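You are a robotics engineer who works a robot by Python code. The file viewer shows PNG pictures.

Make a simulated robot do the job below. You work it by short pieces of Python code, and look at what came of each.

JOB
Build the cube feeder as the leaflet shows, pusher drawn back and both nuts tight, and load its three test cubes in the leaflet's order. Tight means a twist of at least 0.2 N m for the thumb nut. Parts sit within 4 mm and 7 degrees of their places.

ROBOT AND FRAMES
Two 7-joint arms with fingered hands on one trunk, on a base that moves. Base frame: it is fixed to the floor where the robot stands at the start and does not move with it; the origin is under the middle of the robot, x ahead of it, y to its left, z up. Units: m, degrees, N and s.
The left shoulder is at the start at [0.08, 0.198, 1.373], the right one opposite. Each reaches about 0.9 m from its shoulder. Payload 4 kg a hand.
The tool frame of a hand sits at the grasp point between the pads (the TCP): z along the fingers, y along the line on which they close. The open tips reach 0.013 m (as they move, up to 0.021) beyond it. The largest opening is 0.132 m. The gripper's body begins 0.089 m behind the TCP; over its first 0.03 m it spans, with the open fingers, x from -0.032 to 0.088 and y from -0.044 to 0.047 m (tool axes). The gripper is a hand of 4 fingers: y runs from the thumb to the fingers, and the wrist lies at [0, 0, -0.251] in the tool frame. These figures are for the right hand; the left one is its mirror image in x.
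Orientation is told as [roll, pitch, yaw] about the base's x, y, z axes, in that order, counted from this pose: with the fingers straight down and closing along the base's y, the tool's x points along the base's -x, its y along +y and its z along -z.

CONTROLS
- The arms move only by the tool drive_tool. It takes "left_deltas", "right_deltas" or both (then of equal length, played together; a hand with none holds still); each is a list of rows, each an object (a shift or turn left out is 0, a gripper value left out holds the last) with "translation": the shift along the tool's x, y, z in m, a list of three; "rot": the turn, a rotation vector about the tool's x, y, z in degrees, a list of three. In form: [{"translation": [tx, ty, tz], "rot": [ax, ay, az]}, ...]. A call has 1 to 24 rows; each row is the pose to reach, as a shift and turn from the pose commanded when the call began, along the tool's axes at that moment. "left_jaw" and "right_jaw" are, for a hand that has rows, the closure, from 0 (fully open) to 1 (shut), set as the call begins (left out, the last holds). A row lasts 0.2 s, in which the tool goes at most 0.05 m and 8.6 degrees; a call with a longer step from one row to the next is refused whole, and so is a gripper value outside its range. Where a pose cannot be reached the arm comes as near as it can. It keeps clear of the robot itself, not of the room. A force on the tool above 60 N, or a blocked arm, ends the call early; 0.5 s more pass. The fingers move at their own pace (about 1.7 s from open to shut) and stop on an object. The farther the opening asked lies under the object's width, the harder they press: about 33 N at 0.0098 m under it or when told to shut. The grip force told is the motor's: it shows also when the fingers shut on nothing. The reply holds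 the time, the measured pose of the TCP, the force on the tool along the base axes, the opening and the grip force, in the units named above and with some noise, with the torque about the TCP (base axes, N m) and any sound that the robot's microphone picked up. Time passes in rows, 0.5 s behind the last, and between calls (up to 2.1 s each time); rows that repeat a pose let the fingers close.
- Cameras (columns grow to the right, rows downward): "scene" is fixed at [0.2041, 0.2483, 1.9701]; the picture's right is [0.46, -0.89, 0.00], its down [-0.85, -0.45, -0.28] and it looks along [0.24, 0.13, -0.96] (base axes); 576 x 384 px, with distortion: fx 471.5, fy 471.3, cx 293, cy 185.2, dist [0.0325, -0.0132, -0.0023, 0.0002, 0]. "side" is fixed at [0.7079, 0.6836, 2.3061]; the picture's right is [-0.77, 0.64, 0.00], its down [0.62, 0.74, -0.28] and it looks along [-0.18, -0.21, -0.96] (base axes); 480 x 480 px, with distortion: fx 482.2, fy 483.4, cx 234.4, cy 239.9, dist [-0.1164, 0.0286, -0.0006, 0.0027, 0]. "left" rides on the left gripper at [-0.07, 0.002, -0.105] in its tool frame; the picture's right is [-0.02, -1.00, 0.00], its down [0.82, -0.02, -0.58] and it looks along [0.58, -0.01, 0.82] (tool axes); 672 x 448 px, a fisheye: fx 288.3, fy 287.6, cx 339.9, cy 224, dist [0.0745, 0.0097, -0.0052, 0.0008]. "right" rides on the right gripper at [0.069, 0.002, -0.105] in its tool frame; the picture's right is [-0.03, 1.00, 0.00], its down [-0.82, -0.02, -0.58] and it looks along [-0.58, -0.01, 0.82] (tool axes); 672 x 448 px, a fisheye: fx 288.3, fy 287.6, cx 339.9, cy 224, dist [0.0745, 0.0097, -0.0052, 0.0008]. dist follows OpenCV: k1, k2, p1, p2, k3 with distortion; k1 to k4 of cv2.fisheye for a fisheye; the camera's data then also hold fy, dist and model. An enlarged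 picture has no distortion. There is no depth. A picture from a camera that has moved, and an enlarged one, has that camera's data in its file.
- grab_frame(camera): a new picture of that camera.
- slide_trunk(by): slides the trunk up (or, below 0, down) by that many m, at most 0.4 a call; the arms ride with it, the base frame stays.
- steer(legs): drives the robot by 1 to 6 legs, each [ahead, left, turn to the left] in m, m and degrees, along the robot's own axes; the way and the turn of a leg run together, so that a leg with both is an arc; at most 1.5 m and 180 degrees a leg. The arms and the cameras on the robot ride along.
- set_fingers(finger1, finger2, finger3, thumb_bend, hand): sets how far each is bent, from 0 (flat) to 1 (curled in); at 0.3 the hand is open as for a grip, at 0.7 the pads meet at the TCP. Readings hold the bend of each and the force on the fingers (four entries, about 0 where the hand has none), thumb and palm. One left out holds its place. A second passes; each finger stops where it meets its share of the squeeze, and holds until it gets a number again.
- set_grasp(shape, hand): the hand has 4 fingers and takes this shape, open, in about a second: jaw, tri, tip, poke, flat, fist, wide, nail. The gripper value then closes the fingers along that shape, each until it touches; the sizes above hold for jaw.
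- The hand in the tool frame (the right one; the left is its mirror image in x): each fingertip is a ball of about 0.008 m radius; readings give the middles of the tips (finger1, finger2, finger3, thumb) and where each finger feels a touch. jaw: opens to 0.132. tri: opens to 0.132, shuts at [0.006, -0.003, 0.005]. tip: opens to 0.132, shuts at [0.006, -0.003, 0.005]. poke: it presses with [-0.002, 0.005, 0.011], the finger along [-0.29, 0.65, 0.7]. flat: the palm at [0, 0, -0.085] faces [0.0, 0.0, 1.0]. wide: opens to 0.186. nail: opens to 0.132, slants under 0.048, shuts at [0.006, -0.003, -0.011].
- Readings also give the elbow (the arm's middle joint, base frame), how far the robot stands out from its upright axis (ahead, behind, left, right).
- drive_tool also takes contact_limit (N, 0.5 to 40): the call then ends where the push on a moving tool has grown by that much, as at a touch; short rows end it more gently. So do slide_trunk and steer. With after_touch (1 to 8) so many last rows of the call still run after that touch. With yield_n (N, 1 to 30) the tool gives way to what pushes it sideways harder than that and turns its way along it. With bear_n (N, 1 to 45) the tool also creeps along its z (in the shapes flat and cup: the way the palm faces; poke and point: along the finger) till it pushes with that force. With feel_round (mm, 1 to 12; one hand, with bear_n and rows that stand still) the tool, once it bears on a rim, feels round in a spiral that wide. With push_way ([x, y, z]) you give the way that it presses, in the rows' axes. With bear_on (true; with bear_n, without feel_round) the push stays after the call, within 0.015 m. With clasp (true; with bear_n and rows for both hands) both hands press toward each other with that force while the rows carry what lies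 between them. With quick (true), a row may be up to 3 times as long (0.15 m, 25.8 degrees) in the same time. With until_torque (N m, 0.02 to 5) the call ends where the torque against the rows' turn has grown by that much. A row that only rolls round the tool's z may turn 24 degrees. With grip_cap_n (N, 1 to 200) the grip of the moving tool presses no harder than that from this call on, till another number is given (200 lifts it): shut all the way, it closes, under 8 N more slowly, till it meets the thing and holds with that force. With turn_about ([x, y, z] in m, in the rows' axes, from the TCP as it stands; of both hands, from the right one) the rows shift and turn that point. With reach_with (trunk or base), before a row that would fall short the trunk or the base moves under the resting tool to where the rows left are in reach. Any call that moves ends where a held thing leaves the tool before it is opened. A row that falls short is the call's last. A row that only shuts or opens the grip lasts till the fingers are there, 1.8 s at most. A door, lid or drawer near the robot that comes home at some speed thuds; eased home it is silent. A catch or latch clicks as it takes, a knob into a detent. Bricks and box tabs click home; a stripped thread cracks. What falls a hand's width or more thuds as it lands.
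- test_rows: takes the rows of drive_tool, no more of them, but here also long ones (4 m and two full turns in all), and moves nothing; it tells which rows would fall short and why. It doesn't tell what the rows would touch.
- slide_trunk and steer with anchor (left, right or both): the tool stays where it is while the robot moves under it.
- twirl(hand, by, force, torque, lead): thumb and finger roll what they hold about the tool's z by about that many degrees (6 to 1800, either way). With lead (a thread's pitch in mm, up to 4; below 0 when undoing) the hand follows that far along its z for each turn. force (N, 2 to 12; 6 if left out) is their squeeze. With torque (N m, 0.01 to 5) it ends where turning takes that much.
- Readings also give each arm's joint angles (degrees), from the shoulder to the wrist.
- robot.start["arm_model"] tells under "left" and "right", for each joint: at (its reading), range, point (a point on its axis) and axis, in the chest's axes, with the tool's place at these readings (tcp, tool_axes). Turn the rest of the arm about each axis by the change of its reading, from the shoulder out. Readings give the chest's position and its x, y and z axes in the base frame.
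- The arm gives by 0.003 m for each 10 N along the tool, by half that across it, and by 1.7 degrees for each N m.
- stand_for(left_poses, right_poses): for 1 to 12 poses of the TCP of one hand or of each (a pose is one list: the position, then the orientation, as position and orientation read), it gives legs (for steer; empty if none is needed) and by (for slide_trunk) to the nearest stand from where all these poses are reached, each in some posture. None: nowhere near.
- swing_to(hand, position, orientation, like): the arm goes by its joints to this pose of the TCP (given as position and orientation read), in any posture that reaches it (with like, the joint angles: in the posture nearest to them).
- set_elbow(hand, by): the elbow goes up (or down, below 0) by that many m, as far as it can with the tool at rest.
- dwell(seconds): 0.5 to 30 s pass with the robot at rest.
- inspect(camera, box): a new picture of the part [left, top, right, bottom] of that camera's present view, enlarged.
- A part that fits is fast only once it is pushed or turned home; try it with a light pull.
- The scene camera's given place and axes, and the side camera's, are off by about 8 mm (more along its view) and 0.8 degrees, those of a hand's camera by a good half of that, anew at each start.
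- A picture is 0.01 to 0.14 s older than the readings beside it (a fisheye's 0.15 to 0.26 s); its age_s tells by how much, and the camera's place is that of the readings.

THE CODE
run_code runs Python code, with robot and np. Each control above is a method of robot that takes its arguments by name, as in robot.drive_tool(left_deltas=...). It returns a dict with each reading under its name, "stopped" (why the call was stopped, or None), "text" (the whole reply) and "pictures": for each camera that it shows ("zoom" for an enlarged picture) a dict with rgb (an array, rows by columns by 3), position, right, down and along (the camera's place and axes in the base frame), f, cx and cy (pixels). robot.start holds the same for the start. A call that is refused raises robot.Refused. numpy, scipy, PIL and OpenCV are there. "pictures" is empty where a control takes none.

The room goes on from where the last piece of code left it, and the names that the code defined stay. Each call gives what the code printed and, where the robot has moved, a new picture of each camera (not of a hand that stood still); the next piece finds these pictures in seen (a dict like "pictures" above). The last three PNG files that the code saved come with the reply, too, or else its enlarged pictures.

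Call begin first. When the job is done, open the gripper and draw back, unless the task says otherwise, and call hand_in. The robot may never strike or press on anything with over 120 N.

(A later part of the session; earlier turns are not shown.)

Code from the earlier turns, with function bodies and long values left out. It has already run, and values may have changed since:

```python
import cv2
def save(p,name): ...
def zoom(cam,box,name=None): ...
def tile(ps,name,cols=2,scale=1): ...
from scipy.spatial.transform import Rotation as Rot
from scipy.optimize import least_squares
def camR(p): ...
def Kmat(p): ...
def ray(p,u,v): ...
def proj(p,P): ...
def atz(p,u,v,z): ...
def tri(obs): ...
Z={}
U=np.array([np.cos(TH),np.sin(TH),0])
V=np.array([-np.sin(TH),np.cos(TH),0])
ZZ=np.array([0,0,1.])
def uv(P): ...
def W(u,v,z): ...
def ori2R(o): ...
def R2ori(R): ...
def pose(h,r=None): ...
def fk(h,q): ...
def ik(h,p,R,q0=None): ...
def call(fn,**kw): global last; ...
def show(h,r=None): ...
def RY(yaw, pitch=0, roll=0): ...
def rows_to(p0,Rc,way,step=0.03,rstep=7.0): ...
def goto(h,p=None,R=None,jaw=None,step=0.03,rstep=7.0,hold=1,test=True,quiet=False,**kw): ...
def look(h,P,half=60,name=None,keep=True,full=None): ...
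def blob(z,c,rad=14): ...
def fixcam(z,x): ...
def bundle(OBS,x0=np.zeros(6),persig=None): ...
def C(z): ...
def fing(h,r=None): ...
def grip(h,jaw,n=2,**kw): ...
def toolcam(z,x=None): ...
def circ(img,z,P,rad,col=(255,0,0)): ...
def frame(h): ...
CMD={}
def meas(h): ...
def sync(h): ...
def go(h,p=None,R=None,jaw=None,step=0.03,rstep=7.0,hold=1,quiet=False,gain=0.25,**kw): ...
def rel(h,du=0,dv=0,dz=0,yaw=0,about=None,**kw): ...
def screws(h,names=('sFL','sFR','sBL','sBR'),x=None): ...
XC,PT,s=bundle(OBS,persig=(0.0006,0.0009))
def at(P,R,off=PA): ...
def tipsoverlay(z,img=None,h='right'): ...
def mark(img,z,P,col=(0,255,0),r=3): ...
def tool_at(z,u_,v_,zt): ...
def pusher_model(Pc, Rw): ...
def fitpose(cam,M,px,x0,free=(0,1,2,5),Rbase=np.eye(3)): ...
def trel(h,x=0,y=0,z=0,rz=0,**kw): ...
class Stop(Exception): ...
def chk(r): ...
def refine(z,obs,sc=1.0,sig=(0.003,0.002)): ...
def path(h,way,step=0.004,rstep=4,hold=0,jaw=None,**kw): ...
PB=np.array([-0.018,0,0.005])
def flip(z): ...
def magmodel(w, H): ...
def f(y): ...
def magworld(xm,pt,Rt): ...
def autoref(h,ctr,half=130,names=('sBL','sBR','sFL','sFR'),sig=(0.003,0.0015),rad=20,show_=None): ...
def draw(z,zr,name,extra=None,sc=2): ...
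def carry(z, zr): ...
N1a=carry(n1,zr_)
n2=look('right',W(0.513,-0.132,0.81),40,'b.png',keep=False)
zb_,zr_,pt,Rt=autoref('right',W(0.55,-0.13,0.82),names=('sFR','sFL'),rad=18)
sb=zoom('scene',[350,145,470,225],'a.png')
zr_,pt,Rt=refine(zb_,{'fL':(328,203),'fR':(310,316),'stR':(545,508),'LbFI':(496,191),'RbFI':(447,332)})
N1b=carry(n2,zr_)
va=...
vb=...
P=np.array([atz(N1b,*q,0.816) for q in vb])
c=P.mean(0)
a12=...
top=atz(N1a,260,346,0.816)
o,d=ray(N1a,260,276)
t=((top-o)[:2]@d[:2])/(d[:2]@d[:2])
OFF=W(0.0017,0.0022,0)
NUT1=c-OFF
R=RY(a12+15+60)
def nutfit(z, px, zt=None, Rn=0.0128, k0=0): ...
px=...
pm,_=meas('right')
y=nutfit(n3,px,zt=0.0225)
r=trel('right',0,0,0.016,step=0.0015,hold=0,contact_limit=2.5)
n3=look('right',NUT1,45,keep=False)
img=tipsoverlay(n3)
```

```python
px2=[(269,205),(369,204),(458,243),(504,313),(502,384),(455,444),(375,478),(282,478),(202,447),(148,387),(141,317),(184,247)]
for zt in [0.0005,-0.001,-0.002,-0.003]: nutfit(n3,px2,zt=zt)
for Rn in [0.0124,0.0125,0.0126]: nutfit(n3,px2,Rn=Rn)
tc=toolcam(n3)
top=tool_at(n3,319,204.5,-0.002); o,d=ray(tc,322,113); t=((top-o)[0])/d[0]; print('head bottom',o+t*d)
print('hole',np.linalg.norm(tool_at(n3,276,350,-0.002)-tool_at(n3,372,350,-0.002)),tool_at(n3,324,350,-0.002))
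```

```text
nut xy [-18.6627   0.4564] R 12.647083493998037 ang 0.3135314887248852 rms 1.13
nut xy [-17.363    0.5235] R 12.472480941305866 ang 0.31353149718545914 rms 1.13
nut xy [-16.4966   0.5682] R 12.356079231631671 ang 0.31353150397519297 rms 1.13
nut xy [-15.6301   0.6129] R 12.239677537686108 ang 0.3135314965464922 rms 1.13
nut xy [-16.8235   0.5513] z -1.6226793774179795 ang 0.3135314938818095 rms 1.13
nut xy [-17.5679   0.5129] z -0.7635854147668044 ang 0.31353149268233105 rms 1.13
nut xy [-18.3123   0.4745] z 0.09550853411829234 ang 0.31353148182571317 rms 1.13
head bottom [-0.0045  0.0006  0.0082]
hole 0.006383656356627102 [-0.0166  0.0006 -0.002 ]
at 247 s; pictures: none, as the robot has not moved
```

```python
def close(h,cap,minf=4,tries=5,verbose=True):
    for i in range(tries):
        r=call('drive_tool',**{h+'_deltas':[{}]*3,h+'_jaw':1.0},grip_cap_n=cap)
        if r['stopped']: fing(h); raise Stop(r['stopped'])
        if r[h+'_grip_force']>0.85*min(cap,32) and max(r[h+'_finger forces'])>minf: break
    if verbose: fing(h); print('  touch',r.get(h+'_touch'))
    return r
chk(trel('right',0.0004,0.0005,-0.0008,hold=1))
close('right',10)
n3=look('right',pose('right')[0]+pose('right')[1]@PB,45,'a.png',keep=False)
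chk(rel('right',dz=0.008,step=0.004,hold=4)); fing('right')
n4=look('right',pose('right')[0]+pose('right')[1]@PB,45,'b.png',keep=False); print(n3['cx'],n3['cy'],n4['cx'],n4['cy'])
```

```text
right uvz [ 0.5093 -0.155   0.8159] ori [0.1, -0.1, 93.5] F [0.3, 0.8, -0.6] M [0.02, 0.01, -0.05] w 0.0437 g 0.0 stop None
  shape tip w 0.0066 g 9.9 bend [0.71, 0.64, 0.64, 0.72] ff [0.0, 9.0, 9.0, 0.1, 0.1, 0.0] tips [[0.0183, 0.0062, 0.0046], [-0.0173, 0.0183, 0.0046], [-0.0186, -0.0171, 0.0049], [0.0186, -0.0048, 0.0035]]
  touch [None, [-0.0183, 0.0132, 0.0054], [-0.0181, -0.012, 0.0051], None]
right uvz [ 0.509  -0.154   0.8248] ori [0.1, -0.1, 93.5] F [0.5, -0.6, -0.2] M [-0.04, -0.02, 0.01] w 0.0066 g 10.0 stop None
  shape tip w 0.0066 g 10.0 bend [0.71, 0.64, 0.64, 0.72] ff [0.0, 9.0, 9.1, 0.1, 0.0, 0.0] tips [[0.0183, 0.0062, 0.0046], [-0.0173, 0.0183, 0.0046], [-0.0186, -0.0171, 0.0049], [0.0186, -0.0048, 0.0035]]
373.2 230.1 334.9 208.0
at 252 s; pictures: scene, right, side, a.png, b.png
```

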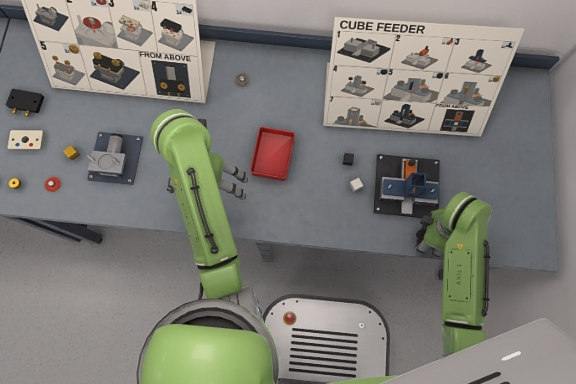

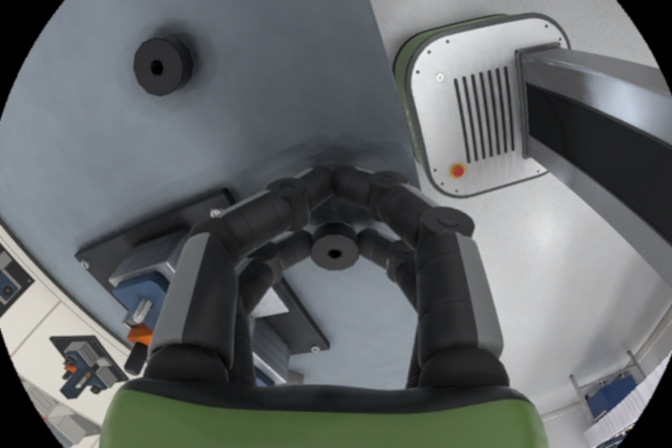

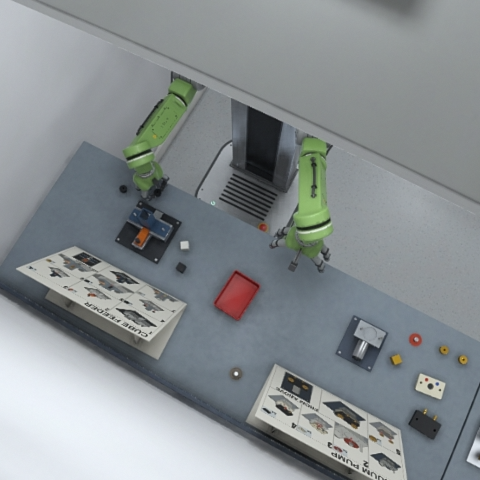

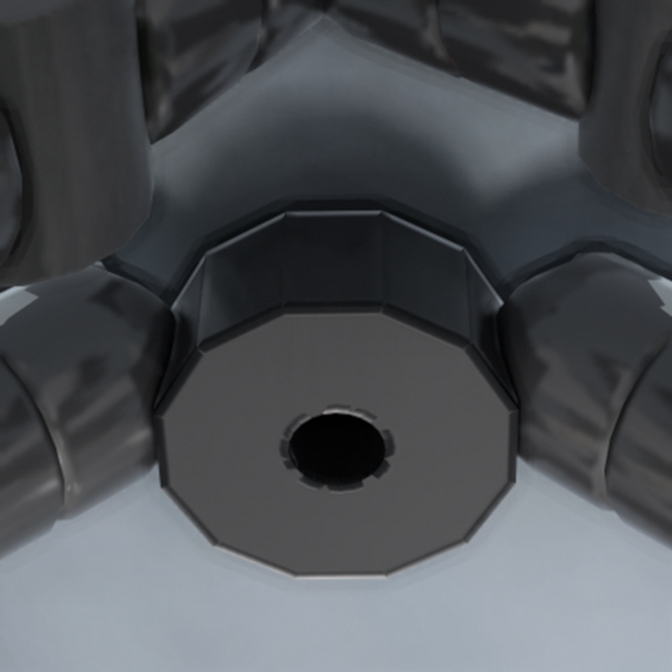

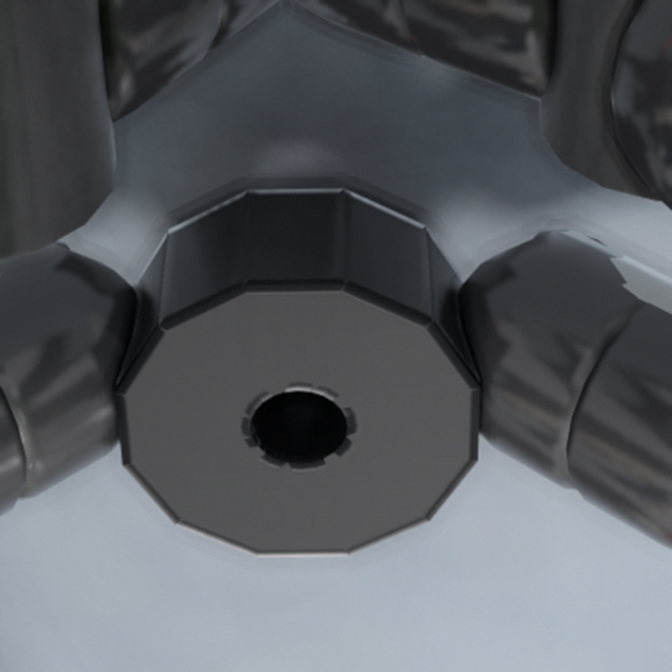

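```python
px=[(244,283),(345,281),(433,319),(480,389),(478,461),(431,521),(350,554),(257,554),(178,524),(122,463),(116,393),(159,324)]
y=nutfit(n4,px,Rn=0.0125)
ang=np.radians(-15+30*np.arange(12)); NM=0.0125*np.stack([np.cos(ang),np.sin(ang),0*ang],1)
xn=fitpose(toolcam(n4),np.r_[NM,NM[[11,0,1,2]]+[0,0,0.0102]],px+[(166,232),(247,191),(344,190),(427,226)],[y[0],y[1],y[2],0,0,0],free=range(6))
NT=y[:3].copy()
chk(rel('right',dz=0.065,step=0.01,quiet=True))
R=RY(90)
chk(go('right',at(W(0.53,-0.1505,0.889)-OFF,R,NT),R,step=0.015,quiet=True))
chk(go('right',at(W(0.6216,-0.1505,0.886)-OFF,R,NT),R,step=0.015,hold=3)); fing('right'); call('dwell',seconds=0.5)
z=look('right',PT['stR'],110,keep=False); draw(z,C(z),'a.png',sc=2)
```

```text
nut xy [-18.2125   0.3978] z -0.832581201839762 ang 0.320453269168108 rms 1.14
fit mm [-17.923    0.3995  -1.1644] deg [0.3572 0.3395 0.3347] rms 1.19
  OFF by [-0.589  -1.6901  2.9295] [-0.1356 -0.0664 -0.0562]
right uvz [ 0.6201 -0.1737  0.8888] ori [0.0, 0.2, 111.4] F [0.2, 0.2, -0.5] M [-0.03, 0.01, -0.03] w 0.0066 g 9.5 stop None
  shape tip w 0.0066 g 9.5 bend [0.71, 0.64, 0.64, 0.72] ff [0.0, 8.9, 9.1, 0.1, 0.1, 0.0] tips [[0.0183, 0.0062, 0.0046], [-0.0173, 0.0183, 0.0046], [-0.0186, -0.0171, 0.0049], [0.0186, -0.0048, 0.0035]]
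at 260 s; pictures: scene, right, side, a.png
```

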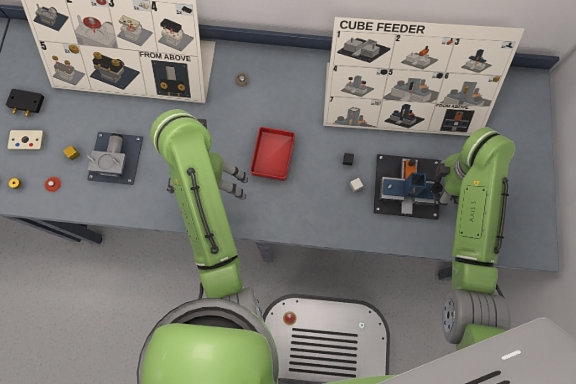

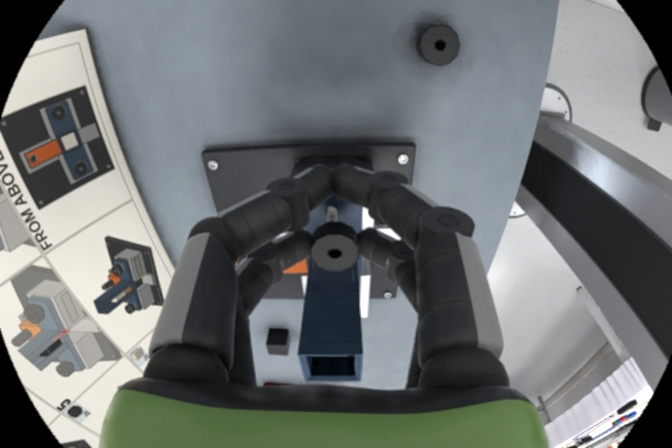

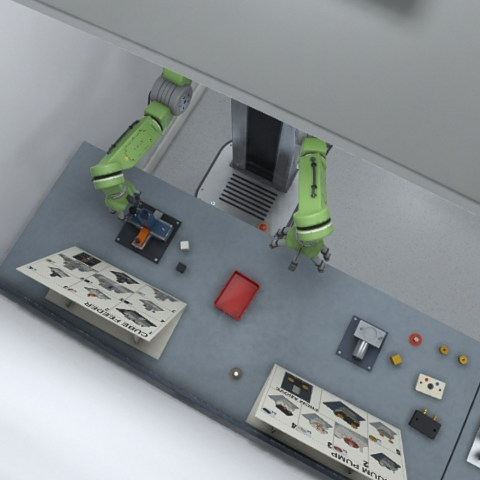

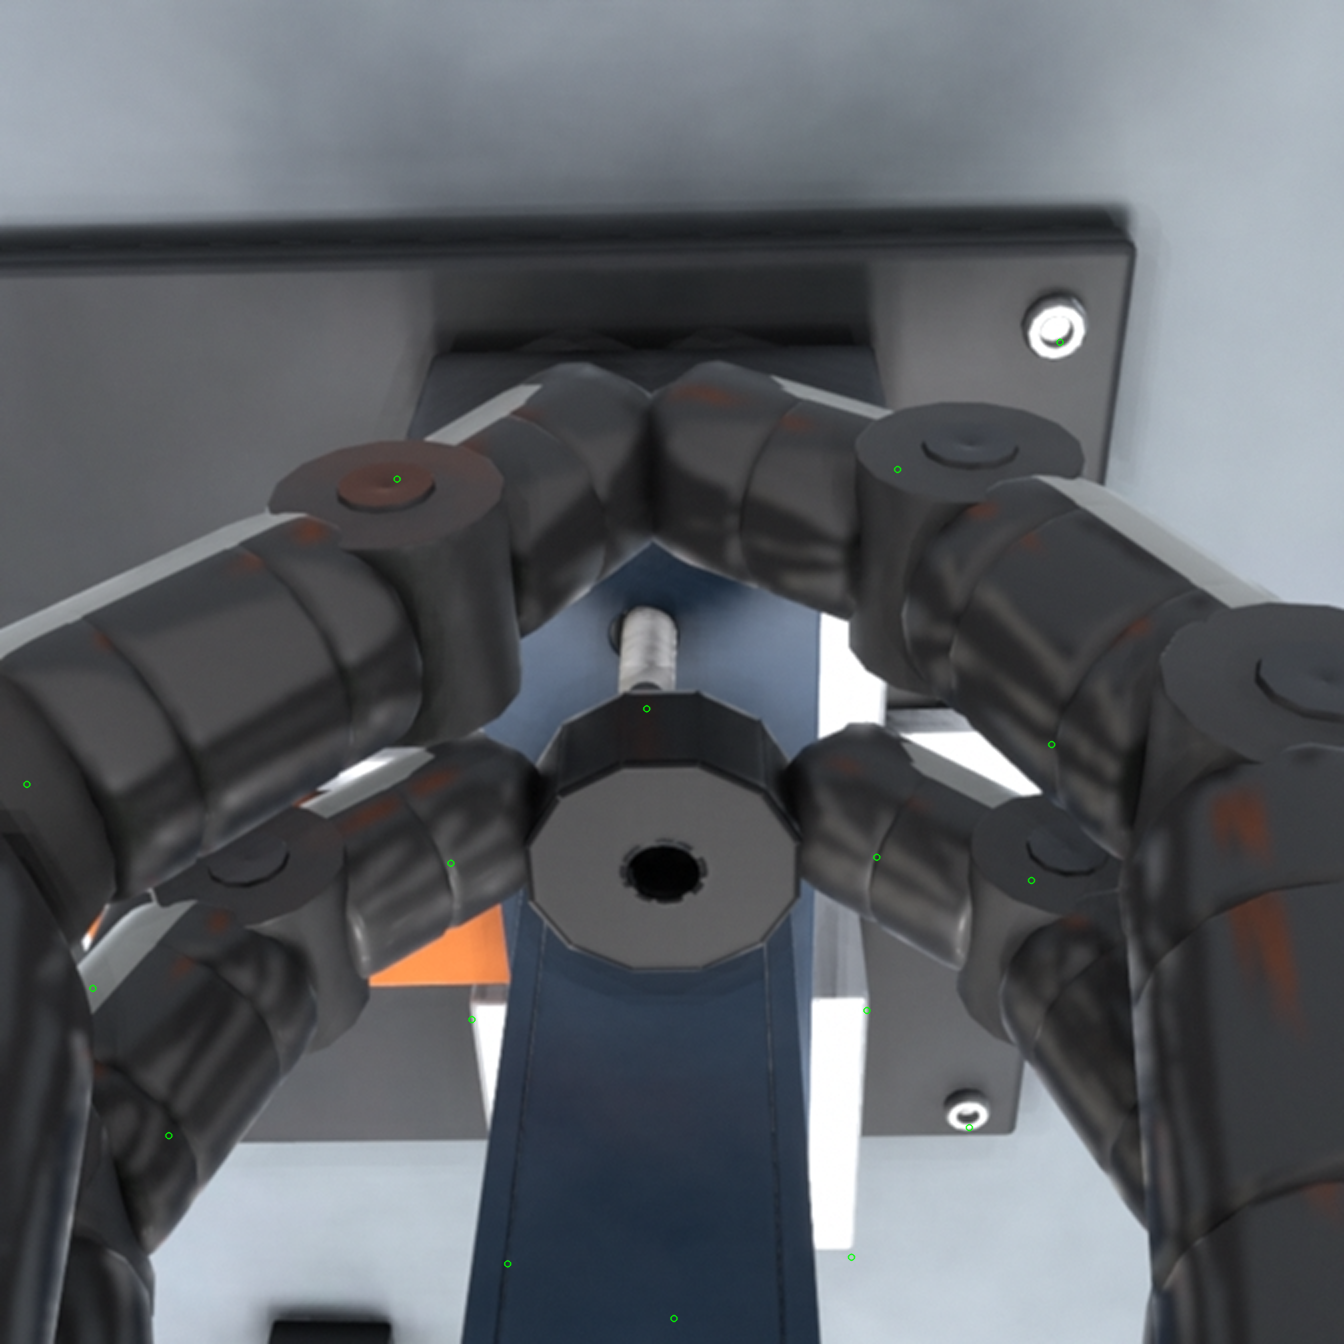

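```python
def locate(h,names,extra=None,sig=(0.004,0.002),verbose=True,save_=None):
    g=frame(h); gc=C(dict(g,hand=h)); obs=list(extra or []); crops=[]
    for k in names:
        c=proj(gc,PT[k]-OFF)
        if not(10<c[0]<662 and 10<c[1]<438): continue
        z=look(h,PT[k]-OFF,28,keep=False,full=gc); q=proj(C(z),PT[k]-OFF)
        im=cv2.cvtColor(np.asarray(z['rgb']).astype('uint8'),cv2.COLOR_RGB2GRAY); im=cv2.GaussianBlur(im,(0,0),1.5)
        L=np.linalg.norm(PT[k]-z['position']); t=np.linspace(0,2*np.pi,24)
        ring=proj(C(z),PT[k]+0.004*np.stack([np.cos(t),np.sin(t),0*t],1)); A0=cv2.contourArea(ring.astype('float32')); rad=int(np.ptp(ring,axis=0).max()*0.5*1.9)
        x0,y0=max(0,int(q[0])-rad),max(0,int(q[1])-rad); w=im[y0:int(q[1])+rad,x0:int(q[0])+rad]
        if w.size==0: continue
        th=(np.percentile(w,93)+np.percentile(w,35))/2
        cs,_=cv2.findContours((w>th).astype('uint8'),cv2.RETR_EXTERNAL,cv2.CHAIN_APPROX_NONE)
        best=None
        for c_ in cs:
            hh=cv2.convexHull(c_); M=cv2.moments(hh)
            if M['m00']<0.6*A0 or M['m00']>1.6*A0: continue
            b=(x0+M['m10']/M['m00'],y0+M['m01']/M['m00']); best=(b,M['m00']/A0,hh)
        img=np.array(z['rgb']).astype('uint8').copy()
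        if best:
            obs.append((z,k,best[0])); cv2.polylines(img,[best[2]+[x0,y0]],True,(255,0,0),2)
            if verbose: print('  ',k,'area',round(best[1],2),end='')
        crops.append(cv2.resize(img,(224,224)))
    if save_ and crops: tile(crops,save_,4)
    cams=[C(o[0]) for o in obs]
    def f(x): return np.concatenate([(proj(fixcam(c,x),PT[o[1]])-o[2])/c['f']*1500 for c,o in zip(cams,obs)]+[x[:3]/sig[0],x[3:]/sig[1]])
    s=least_squares(f,np.zeros(6),x_scale=0.001); zr=fixcam(gc,s.x)
    tc=toolcam(g); Rt=camR(zr)@camR(tc).T; pt=zr['position']-Rt@tc['position']
    if verbose: print('\n locate n',len(obs),'shift',uv(zr['position']-gc['position'])*1000,np.degrees(s.x[3:]),'res',np.round(s.fun[:-6],1),'tool',uv(pt),R2ori(Rt)-[0,0,21.5])
    return zr,pt,Rt,len(obs)
ex=[(z,k,(np.array(q)-0.5)/2) for k,q in {'LbFI':(866,998),'LbFO':(851,1248),'LbBI':(471,1003)}.items()]
zr,pt,Rt,n=locate('right',['sFR','sBR','sFL'],save_='b.png')
print('nut top',uv(pt+Rt@NT),'stud',uv(PT['stR']))
zr,pt,Rt,n=locate('right',['sFR','sBR','sFL'],ex)
print('nut top',uv(pt+Rt@NT),'stud',uv(PT['stR']))
draw(z,carry(z,zr),'a.png',[pt+Rt@NT,PT['stR']-ZZ*0.014],sc=2)
```

```text
sFR area 0.66   sBR area 0.72   sFL area 0.8
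 locate n 3 shift [-0.1709  0.319   1.84  ] [-0.055  -0.0054  0.0614] res [-0.  -0.2  0.2 -0.1 -0.3  0.4] tool [ 0.6194 -0.171   0.8893] [-0.0084  0.0549 89.9414]
nut top [ 0.619  -0.1528  0.8901] stud [ 0.6215 -0.1505  0.8596]
   sFR area 0.66   sBR area 0.72   sFL area 0.8
 locate n 6 shift [-0.3853  0.7183  1.8731] [ 0.0347 -0.0688  0.0292] res [-1.  -0.6 -0.8 -3.   0.7  3.3  0.4 -0.6  0.3 -0.7  0.3  1.6] tool [ 0.6193 -0.1708  0.8892] [-0.0767  0.1461 89.9307]
nut top [ 0.6189 -0.1526  0.89  ] stud [ 0.6215 -0.1505  0.8596]
at 263 s; pictures: b.png, a.png
```

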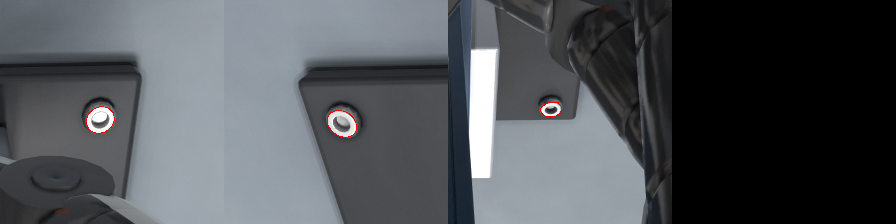

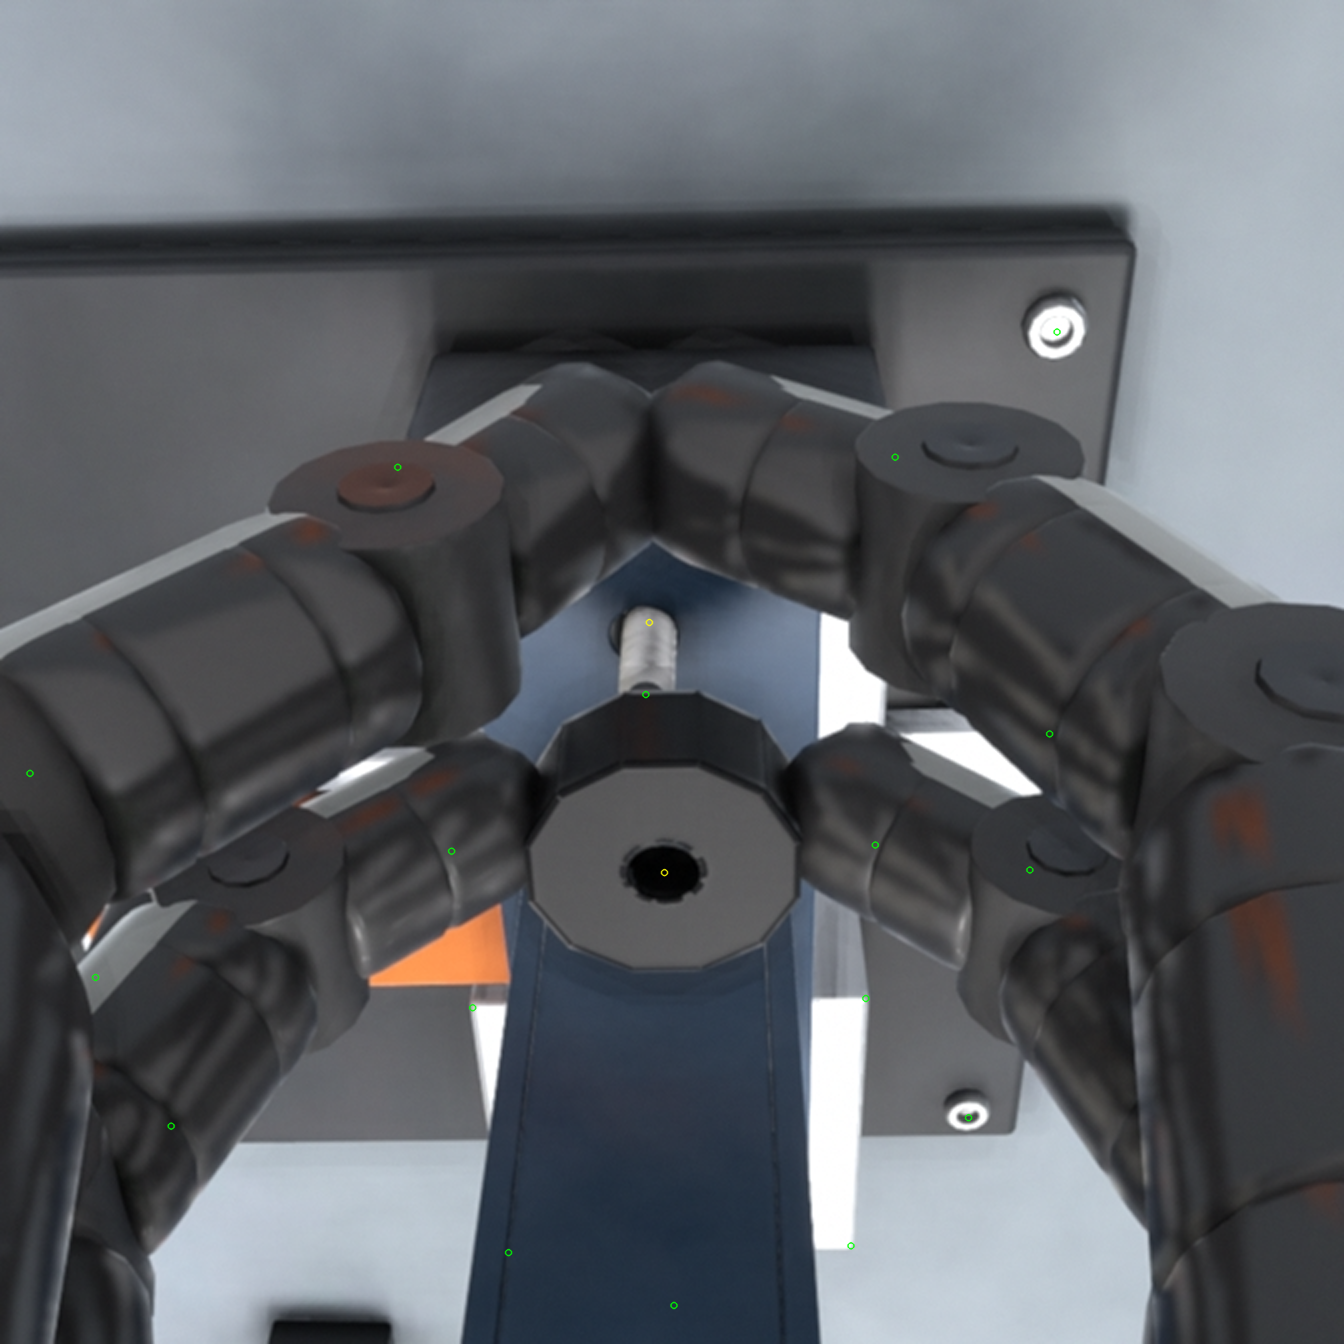

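```python
e=uv(PT['stR']-(pt+Rt@NT))
chk(rel('right',du=e[0],dv=e[1],dz=-0.008,step=0.004,hold=2))
r=chk(rel('right',yaw=35,about=NT,rstep=4,hold=3,contact_limit=3))
zr,pt,Rt,n=locate('right',['sFR','sBR','sFL','sBL'],save_='b.png')
print('nut top',uv(pt+Rt@NT),'stud',uv(PT['stR']))
z=look('right',PT['stR']+ZZ*0.02,130,keep=False); draw(z,carry(z,zr),'a.png',[pt+Rt@NT],sc=1.5)
tile([zoom('scene',[395,160,455,210]),zoom('side',[110,190,160,240])],'c.png')
```

```text
right uvz [ 0.6232 -0.1702  0.8783] ori [0.0, 0.2, 111.4] F [-0.1, -0.5, 0.3] M [0.0, -0.01, 0.0] w 0.0066 g 9.7 stop None
right uvz [ 0.634  -0.1658  0.8793] ori [0.0, 0.2, 146.4] F [-0.7, 0.7, -0.8] M [-0.01, -0.01, -0.02] w 0.0066 g 9.6 stop None
   sBR area 0.68   sFL area 1.11   sBL area 0.8
 locate n 3 shift [ 2.502  -0.0948  6.5605] [-0.1382  0.6968  0.4116] res [-2.5  2.2  3.6  5.9  0.5 -8.1] tool [ 0.6333 -0.1664  0.8855] [  0.754   -0.0235 124.9483]
nut top [ 0.6225 -0.1517  0.8864] stud [ 0.6215 -0.1505  0.8596]
at 270 s; pictures: scene, right, side, b.png, a.png, c.png
```

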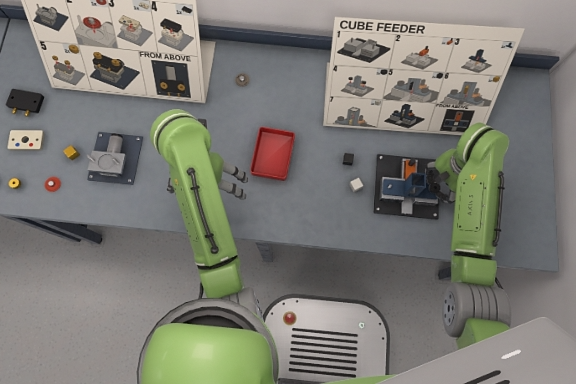

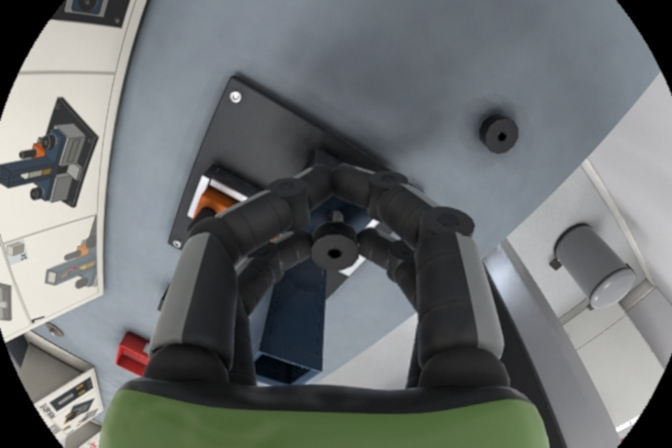

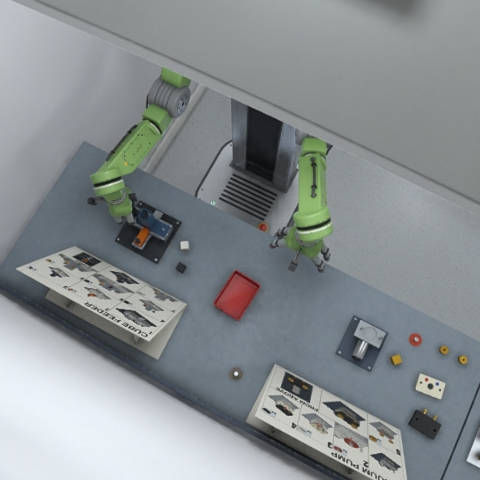

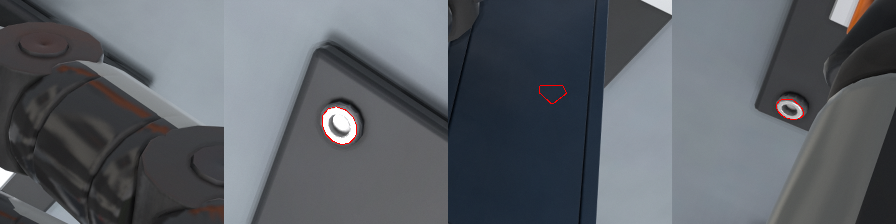

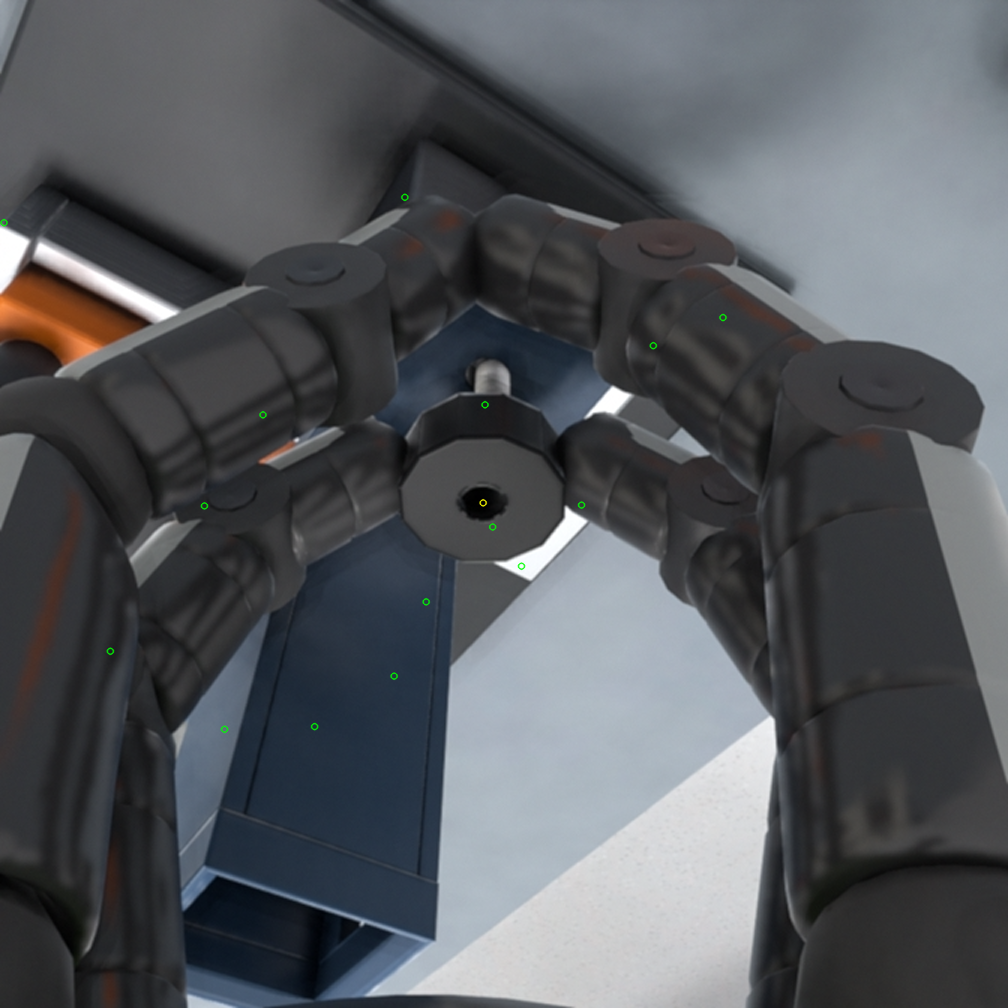

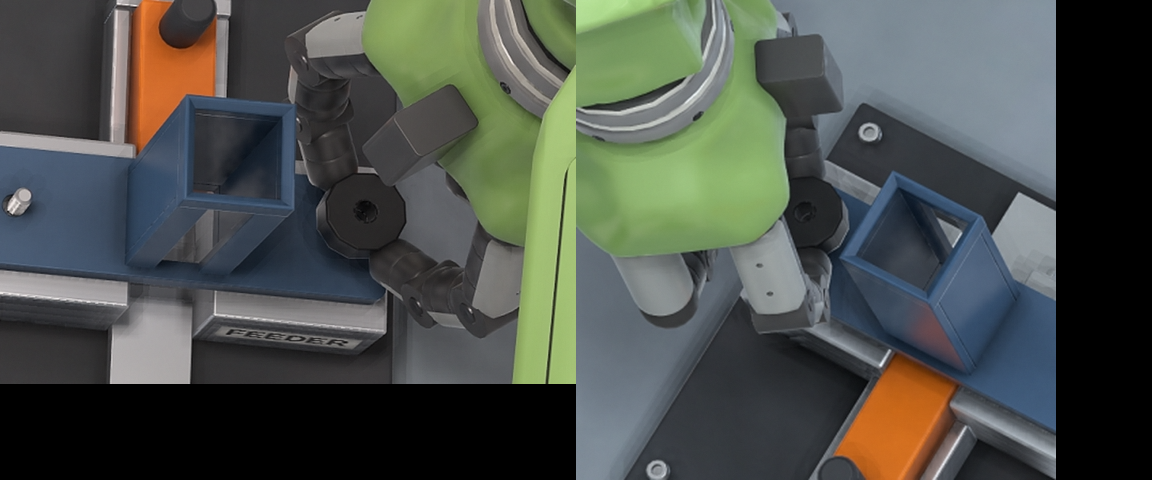

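```python
import inspect as _i
def screwobs(h,names,save_=None):
    g=frame(h); gc=C(dict(g,hand=h)); obs=[]; crops=[]
    for k in names:
        c=proj(gc,PT[k]-OFF)
        if not(10<c[0]<662 and 10<c[1]<438): continue
        z=look(h,PT[k]-OFF,28,keep=False,full=gc); q=proj(C(z),PT[k]-OFF)
        im=cv2.cvtColor(np.asarray(z['rgb']).astype('uint8'),cv2.COLOR_RGB2GRAY); im=cv2.GaussianBlur(im,(0,0),1.5)
        t=np.linspace(0,2*np.pi,24)
        ring=proj(C(z),PT[k]+0.004*np.stack([np.cos(t),np.sin(t),0*t],1)); A0=cv2.contourArea(ring.astype('float32')); rad=int(np.ptp(ring,axis=0).max()*0.5*2.0)
        x0,y0=max(0,int(q[0])-rad),max(0,int(q[1])-rad); w=im[y0:int(q[1])+rad,x0:int(q[0])+rad]
        if w.size==0: continue
        hi,lo=np.percentile(w,95),np.percentile(w,35); th=(hi+lo)/2; best=None
        if hi-lo>45:
            cs,_=cv2.findContours((w>th).astype('uint8'),cv2.RETR_EXTERNAL,cv2.CHAIN_APPROX_NONE)
            for c_ in cs:
                hh=cv2.convexHull(c_); M=cv2.moments(hh)
                if M['m00']<0.6*A0 or M['m00']>1.05*A0 or len(hh)<6: continue
                if hh[:,0,0].min()<1 or hh[:,0,1].min()<1 or hh[:,0,0].max()>w.shape[1]-2 or hh[:,0,1].max()>w.shape[0]-2: continue
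                el=cv2.fitEllipse(hh)
                if abs(M['m00']/(np.pi*el[1][0]*el[1][1]/4)-1)>0.08: continue
                best=((x0+M['m10']/M['m00'],y0+M['m01']/M['m00']),hh)
        img=np.array(z['rgb']).astype('uint8').copy()
        if best: obs.append((z,k,best[0])); cv2.polylines(img,[best[1]+[x0,y0]],True,(255,0,0),2)
        crops.append(cv2.resize(img,(224,224)))
    if save_ and crops: tile(crops,save_,4)
    return g,gc,obs
def locate(h,names=('sFR','sBR','sFL','sBL'),extra=None,sig=(0.003,0.0015),verbose=True,save_=None):
    g,gc,obs=screwobs(h,names,save_); obs=obs+list(extra or [])
    cams=[C(o[0]) for o in obs]
    def f(x): return np.concatenate([(proj(fixcam(c,x),PT[o[1]])-o[2])/c['f']*1500 for c,o in zip(cams,obs)]+[x[:3]/sig[0],x[3:]/sig[1]])
    s=least_squares(f,np.zeros(6),x_scale=0.001); zr=fixcam(gc,s.x)
    tc=toolcam(g); Rt=camR(zr)@camR(tc).T; pt=zr['position']-Rt@tc['position']
    if verbose: print(' locate',[o[1] for o in obs],'shift',np.round(uv(zr['position']-gc['position'])*1000,1),'res',np.round(np.abs(s.fun).max(),1),'tool',uv(pt),np.round(R2ori(Rt)-[0,0,21.5],2))
    return zr,pt,Rt,len(obs)
def servo(h,off,target,tol=0.00035,n=5,names=('sFR','sBR','sFL','sBL'),usez=True,**kw):
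    for i in range(n):
        zr,pt,Rt,k=locate(h,names,**kw)
        if k<2: raise Stop('too few screws')
        e=uv(target-(pt+Rt@off)); print('   err mm',np.round(e*1000,2))
        if np.hypot(e[0],e[1])<tol and (not usez or abs(e[2])<0.001): break
        if np.linalg.norm(e[:2])>0.01: raise Stop('big error')
        if i<n-1: chk(rel(h,du=e[0]*0.9,dv=e[1]*0.9,dz=e[2] if usez else 0,step=0.005,hold=2,quiet=True))
    return zr,pt,Rt,e
zr,pt,Rt,e=servo('right',NT,PT['stR']+ZZ*0.0175,save_='b.png')
z=look('right',PT['stR']+ZZ*0.0,70,keep=False); draw(z,carry(z,zr),'a.png',[pt+Rt@NT,PT['stR']-ZZ*0.014],sc=1.5)
```

```text
locate ['sBR', 'sBL'] shift [0.9 0.5 1.8] res 0.5 tool [ 0.6331 -0.1651  0.8806] [ -0.06   0.13 124.84]
   err mm [-0.83 -0.12 -4.31]
 locate ['sBR', 'sBL'] shift [1.9 0.6 2.1] res 0.7 tool [ 0.6331 -0.165   0.8771] [ -0.1    0.1  124.84]
   err mm [-0.9  -0.27 -0.8 ]
 locate ['sBR', 'sBL'] shift [0.6 0.6 1.6] res 0.4 tool [ 0.6319 -0.1663  0.8753] [ -0.01   0.13 124.84]
   err mm [0.29 1.02 1.02]
 locate ['sBR', 'sBL'] shift [ 0.9 -0.1  2. ] res 0.7 tool [ 0.6319 -0.166   0.8768] [  0.02   0.12 124.88]
   err mm [ 0.32  0.75 -0.48]
 locate ['sBR', 'sBL'] shift [ 0.1 -0.1  1.7] res 0.5 tool [ 0.6318 -0.165   0.8759] [ -0.06   0.08 124.85]
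   err mm [ 0.42 -0.31  0.33]
at 278 s; pictures: scene, right, side, b.png, a.png
```

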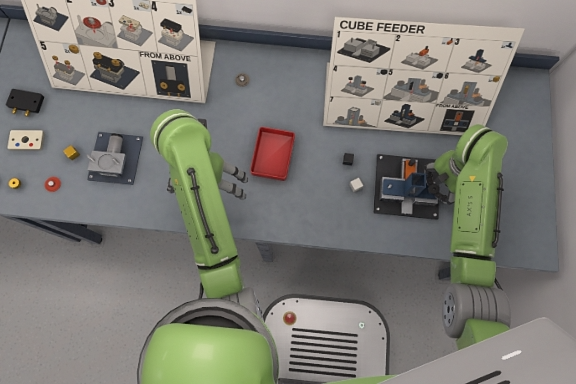

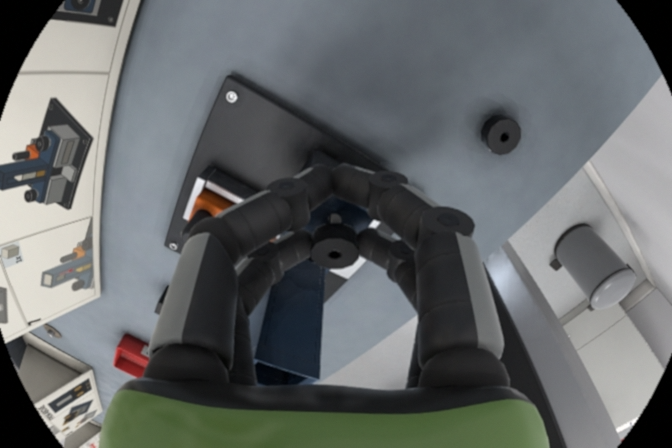

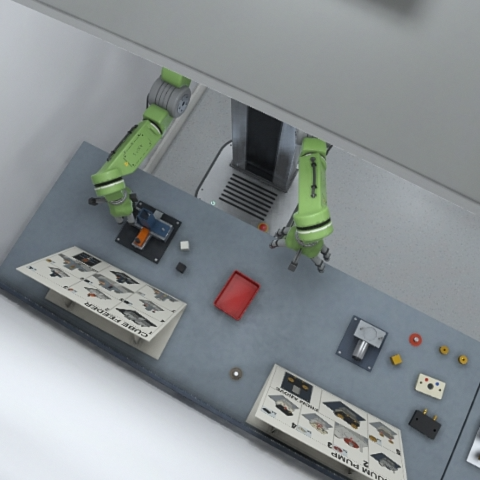

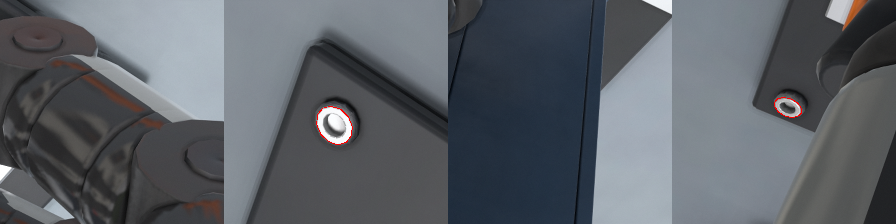

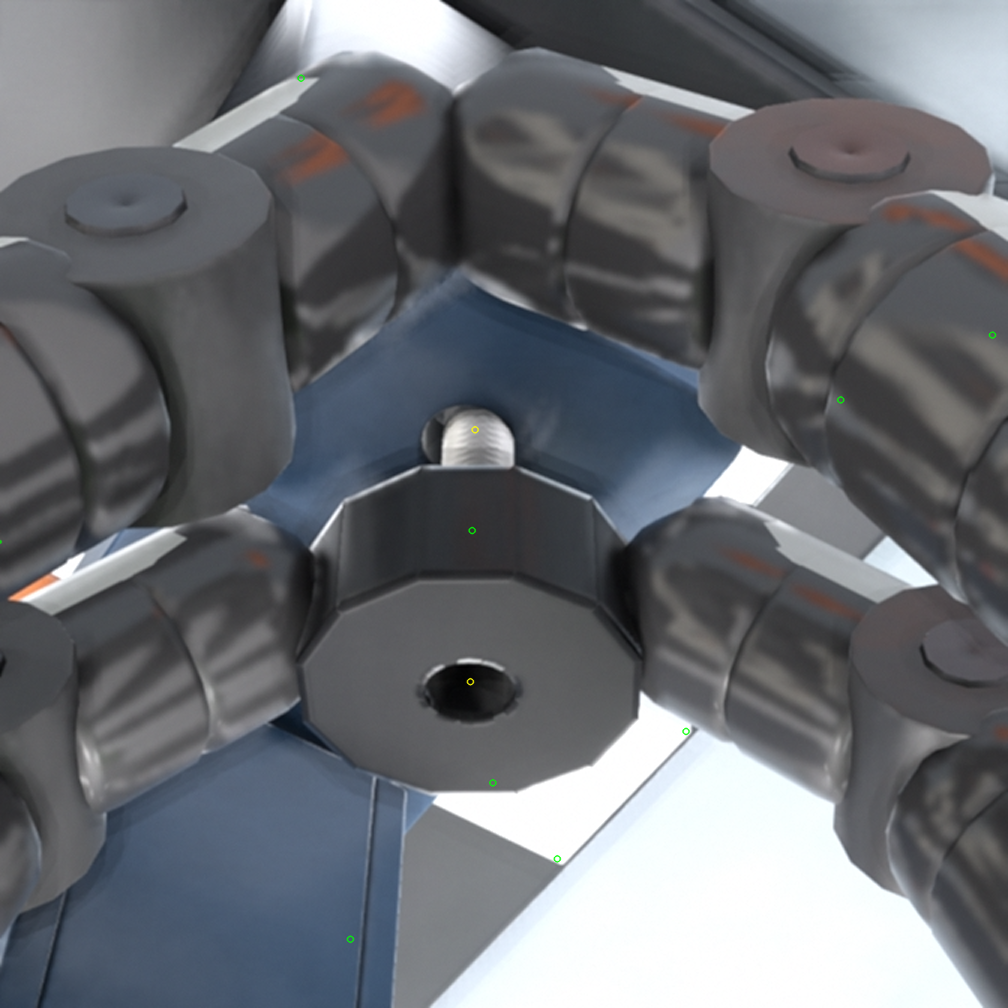

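```python
r=call('dwell',seconds=1); show('right'); fing('right'); print(r.get('right_touch'))
zN=look('right',PT['stR']+ZZ*0.01,45,'a.png',keep=False)
sN=zoom('scene',[385,165,481,229]); dN=zoom('side',[108,178,188,258])
tile([sN],'b.png',1,2); tile([dN],'c.png',1,2)
```

```text
right uvz [ 0.6321 -0.1658  0.8745] ori [0.0, 0.2, 146.4] F [0.0, 0.2, 0.3] M [-0.03, 0.0, 0.02] w 0.0067 g 10.3 stop None
  shape tip w 0.0067 g 10.3 bend [0.71, 0.64, 0.64, 0.72] ff [0.0, 10.1, 9.4, 0.1, 0.0, 0.0] tips [[0.0183, 0.0062, 0.0046], [-0.0173, 0.0183, 0.0046], [-0.0186, -0.0171, 0.0049], [0.0186, -0.0048, 0.0035]]
[None, [-0.0176, 0.0132, 0.0048], [-0.0178, -0.012, 0.005], None]
at 281 s; pictures: scene, side, a.png, b.png, c.png
```

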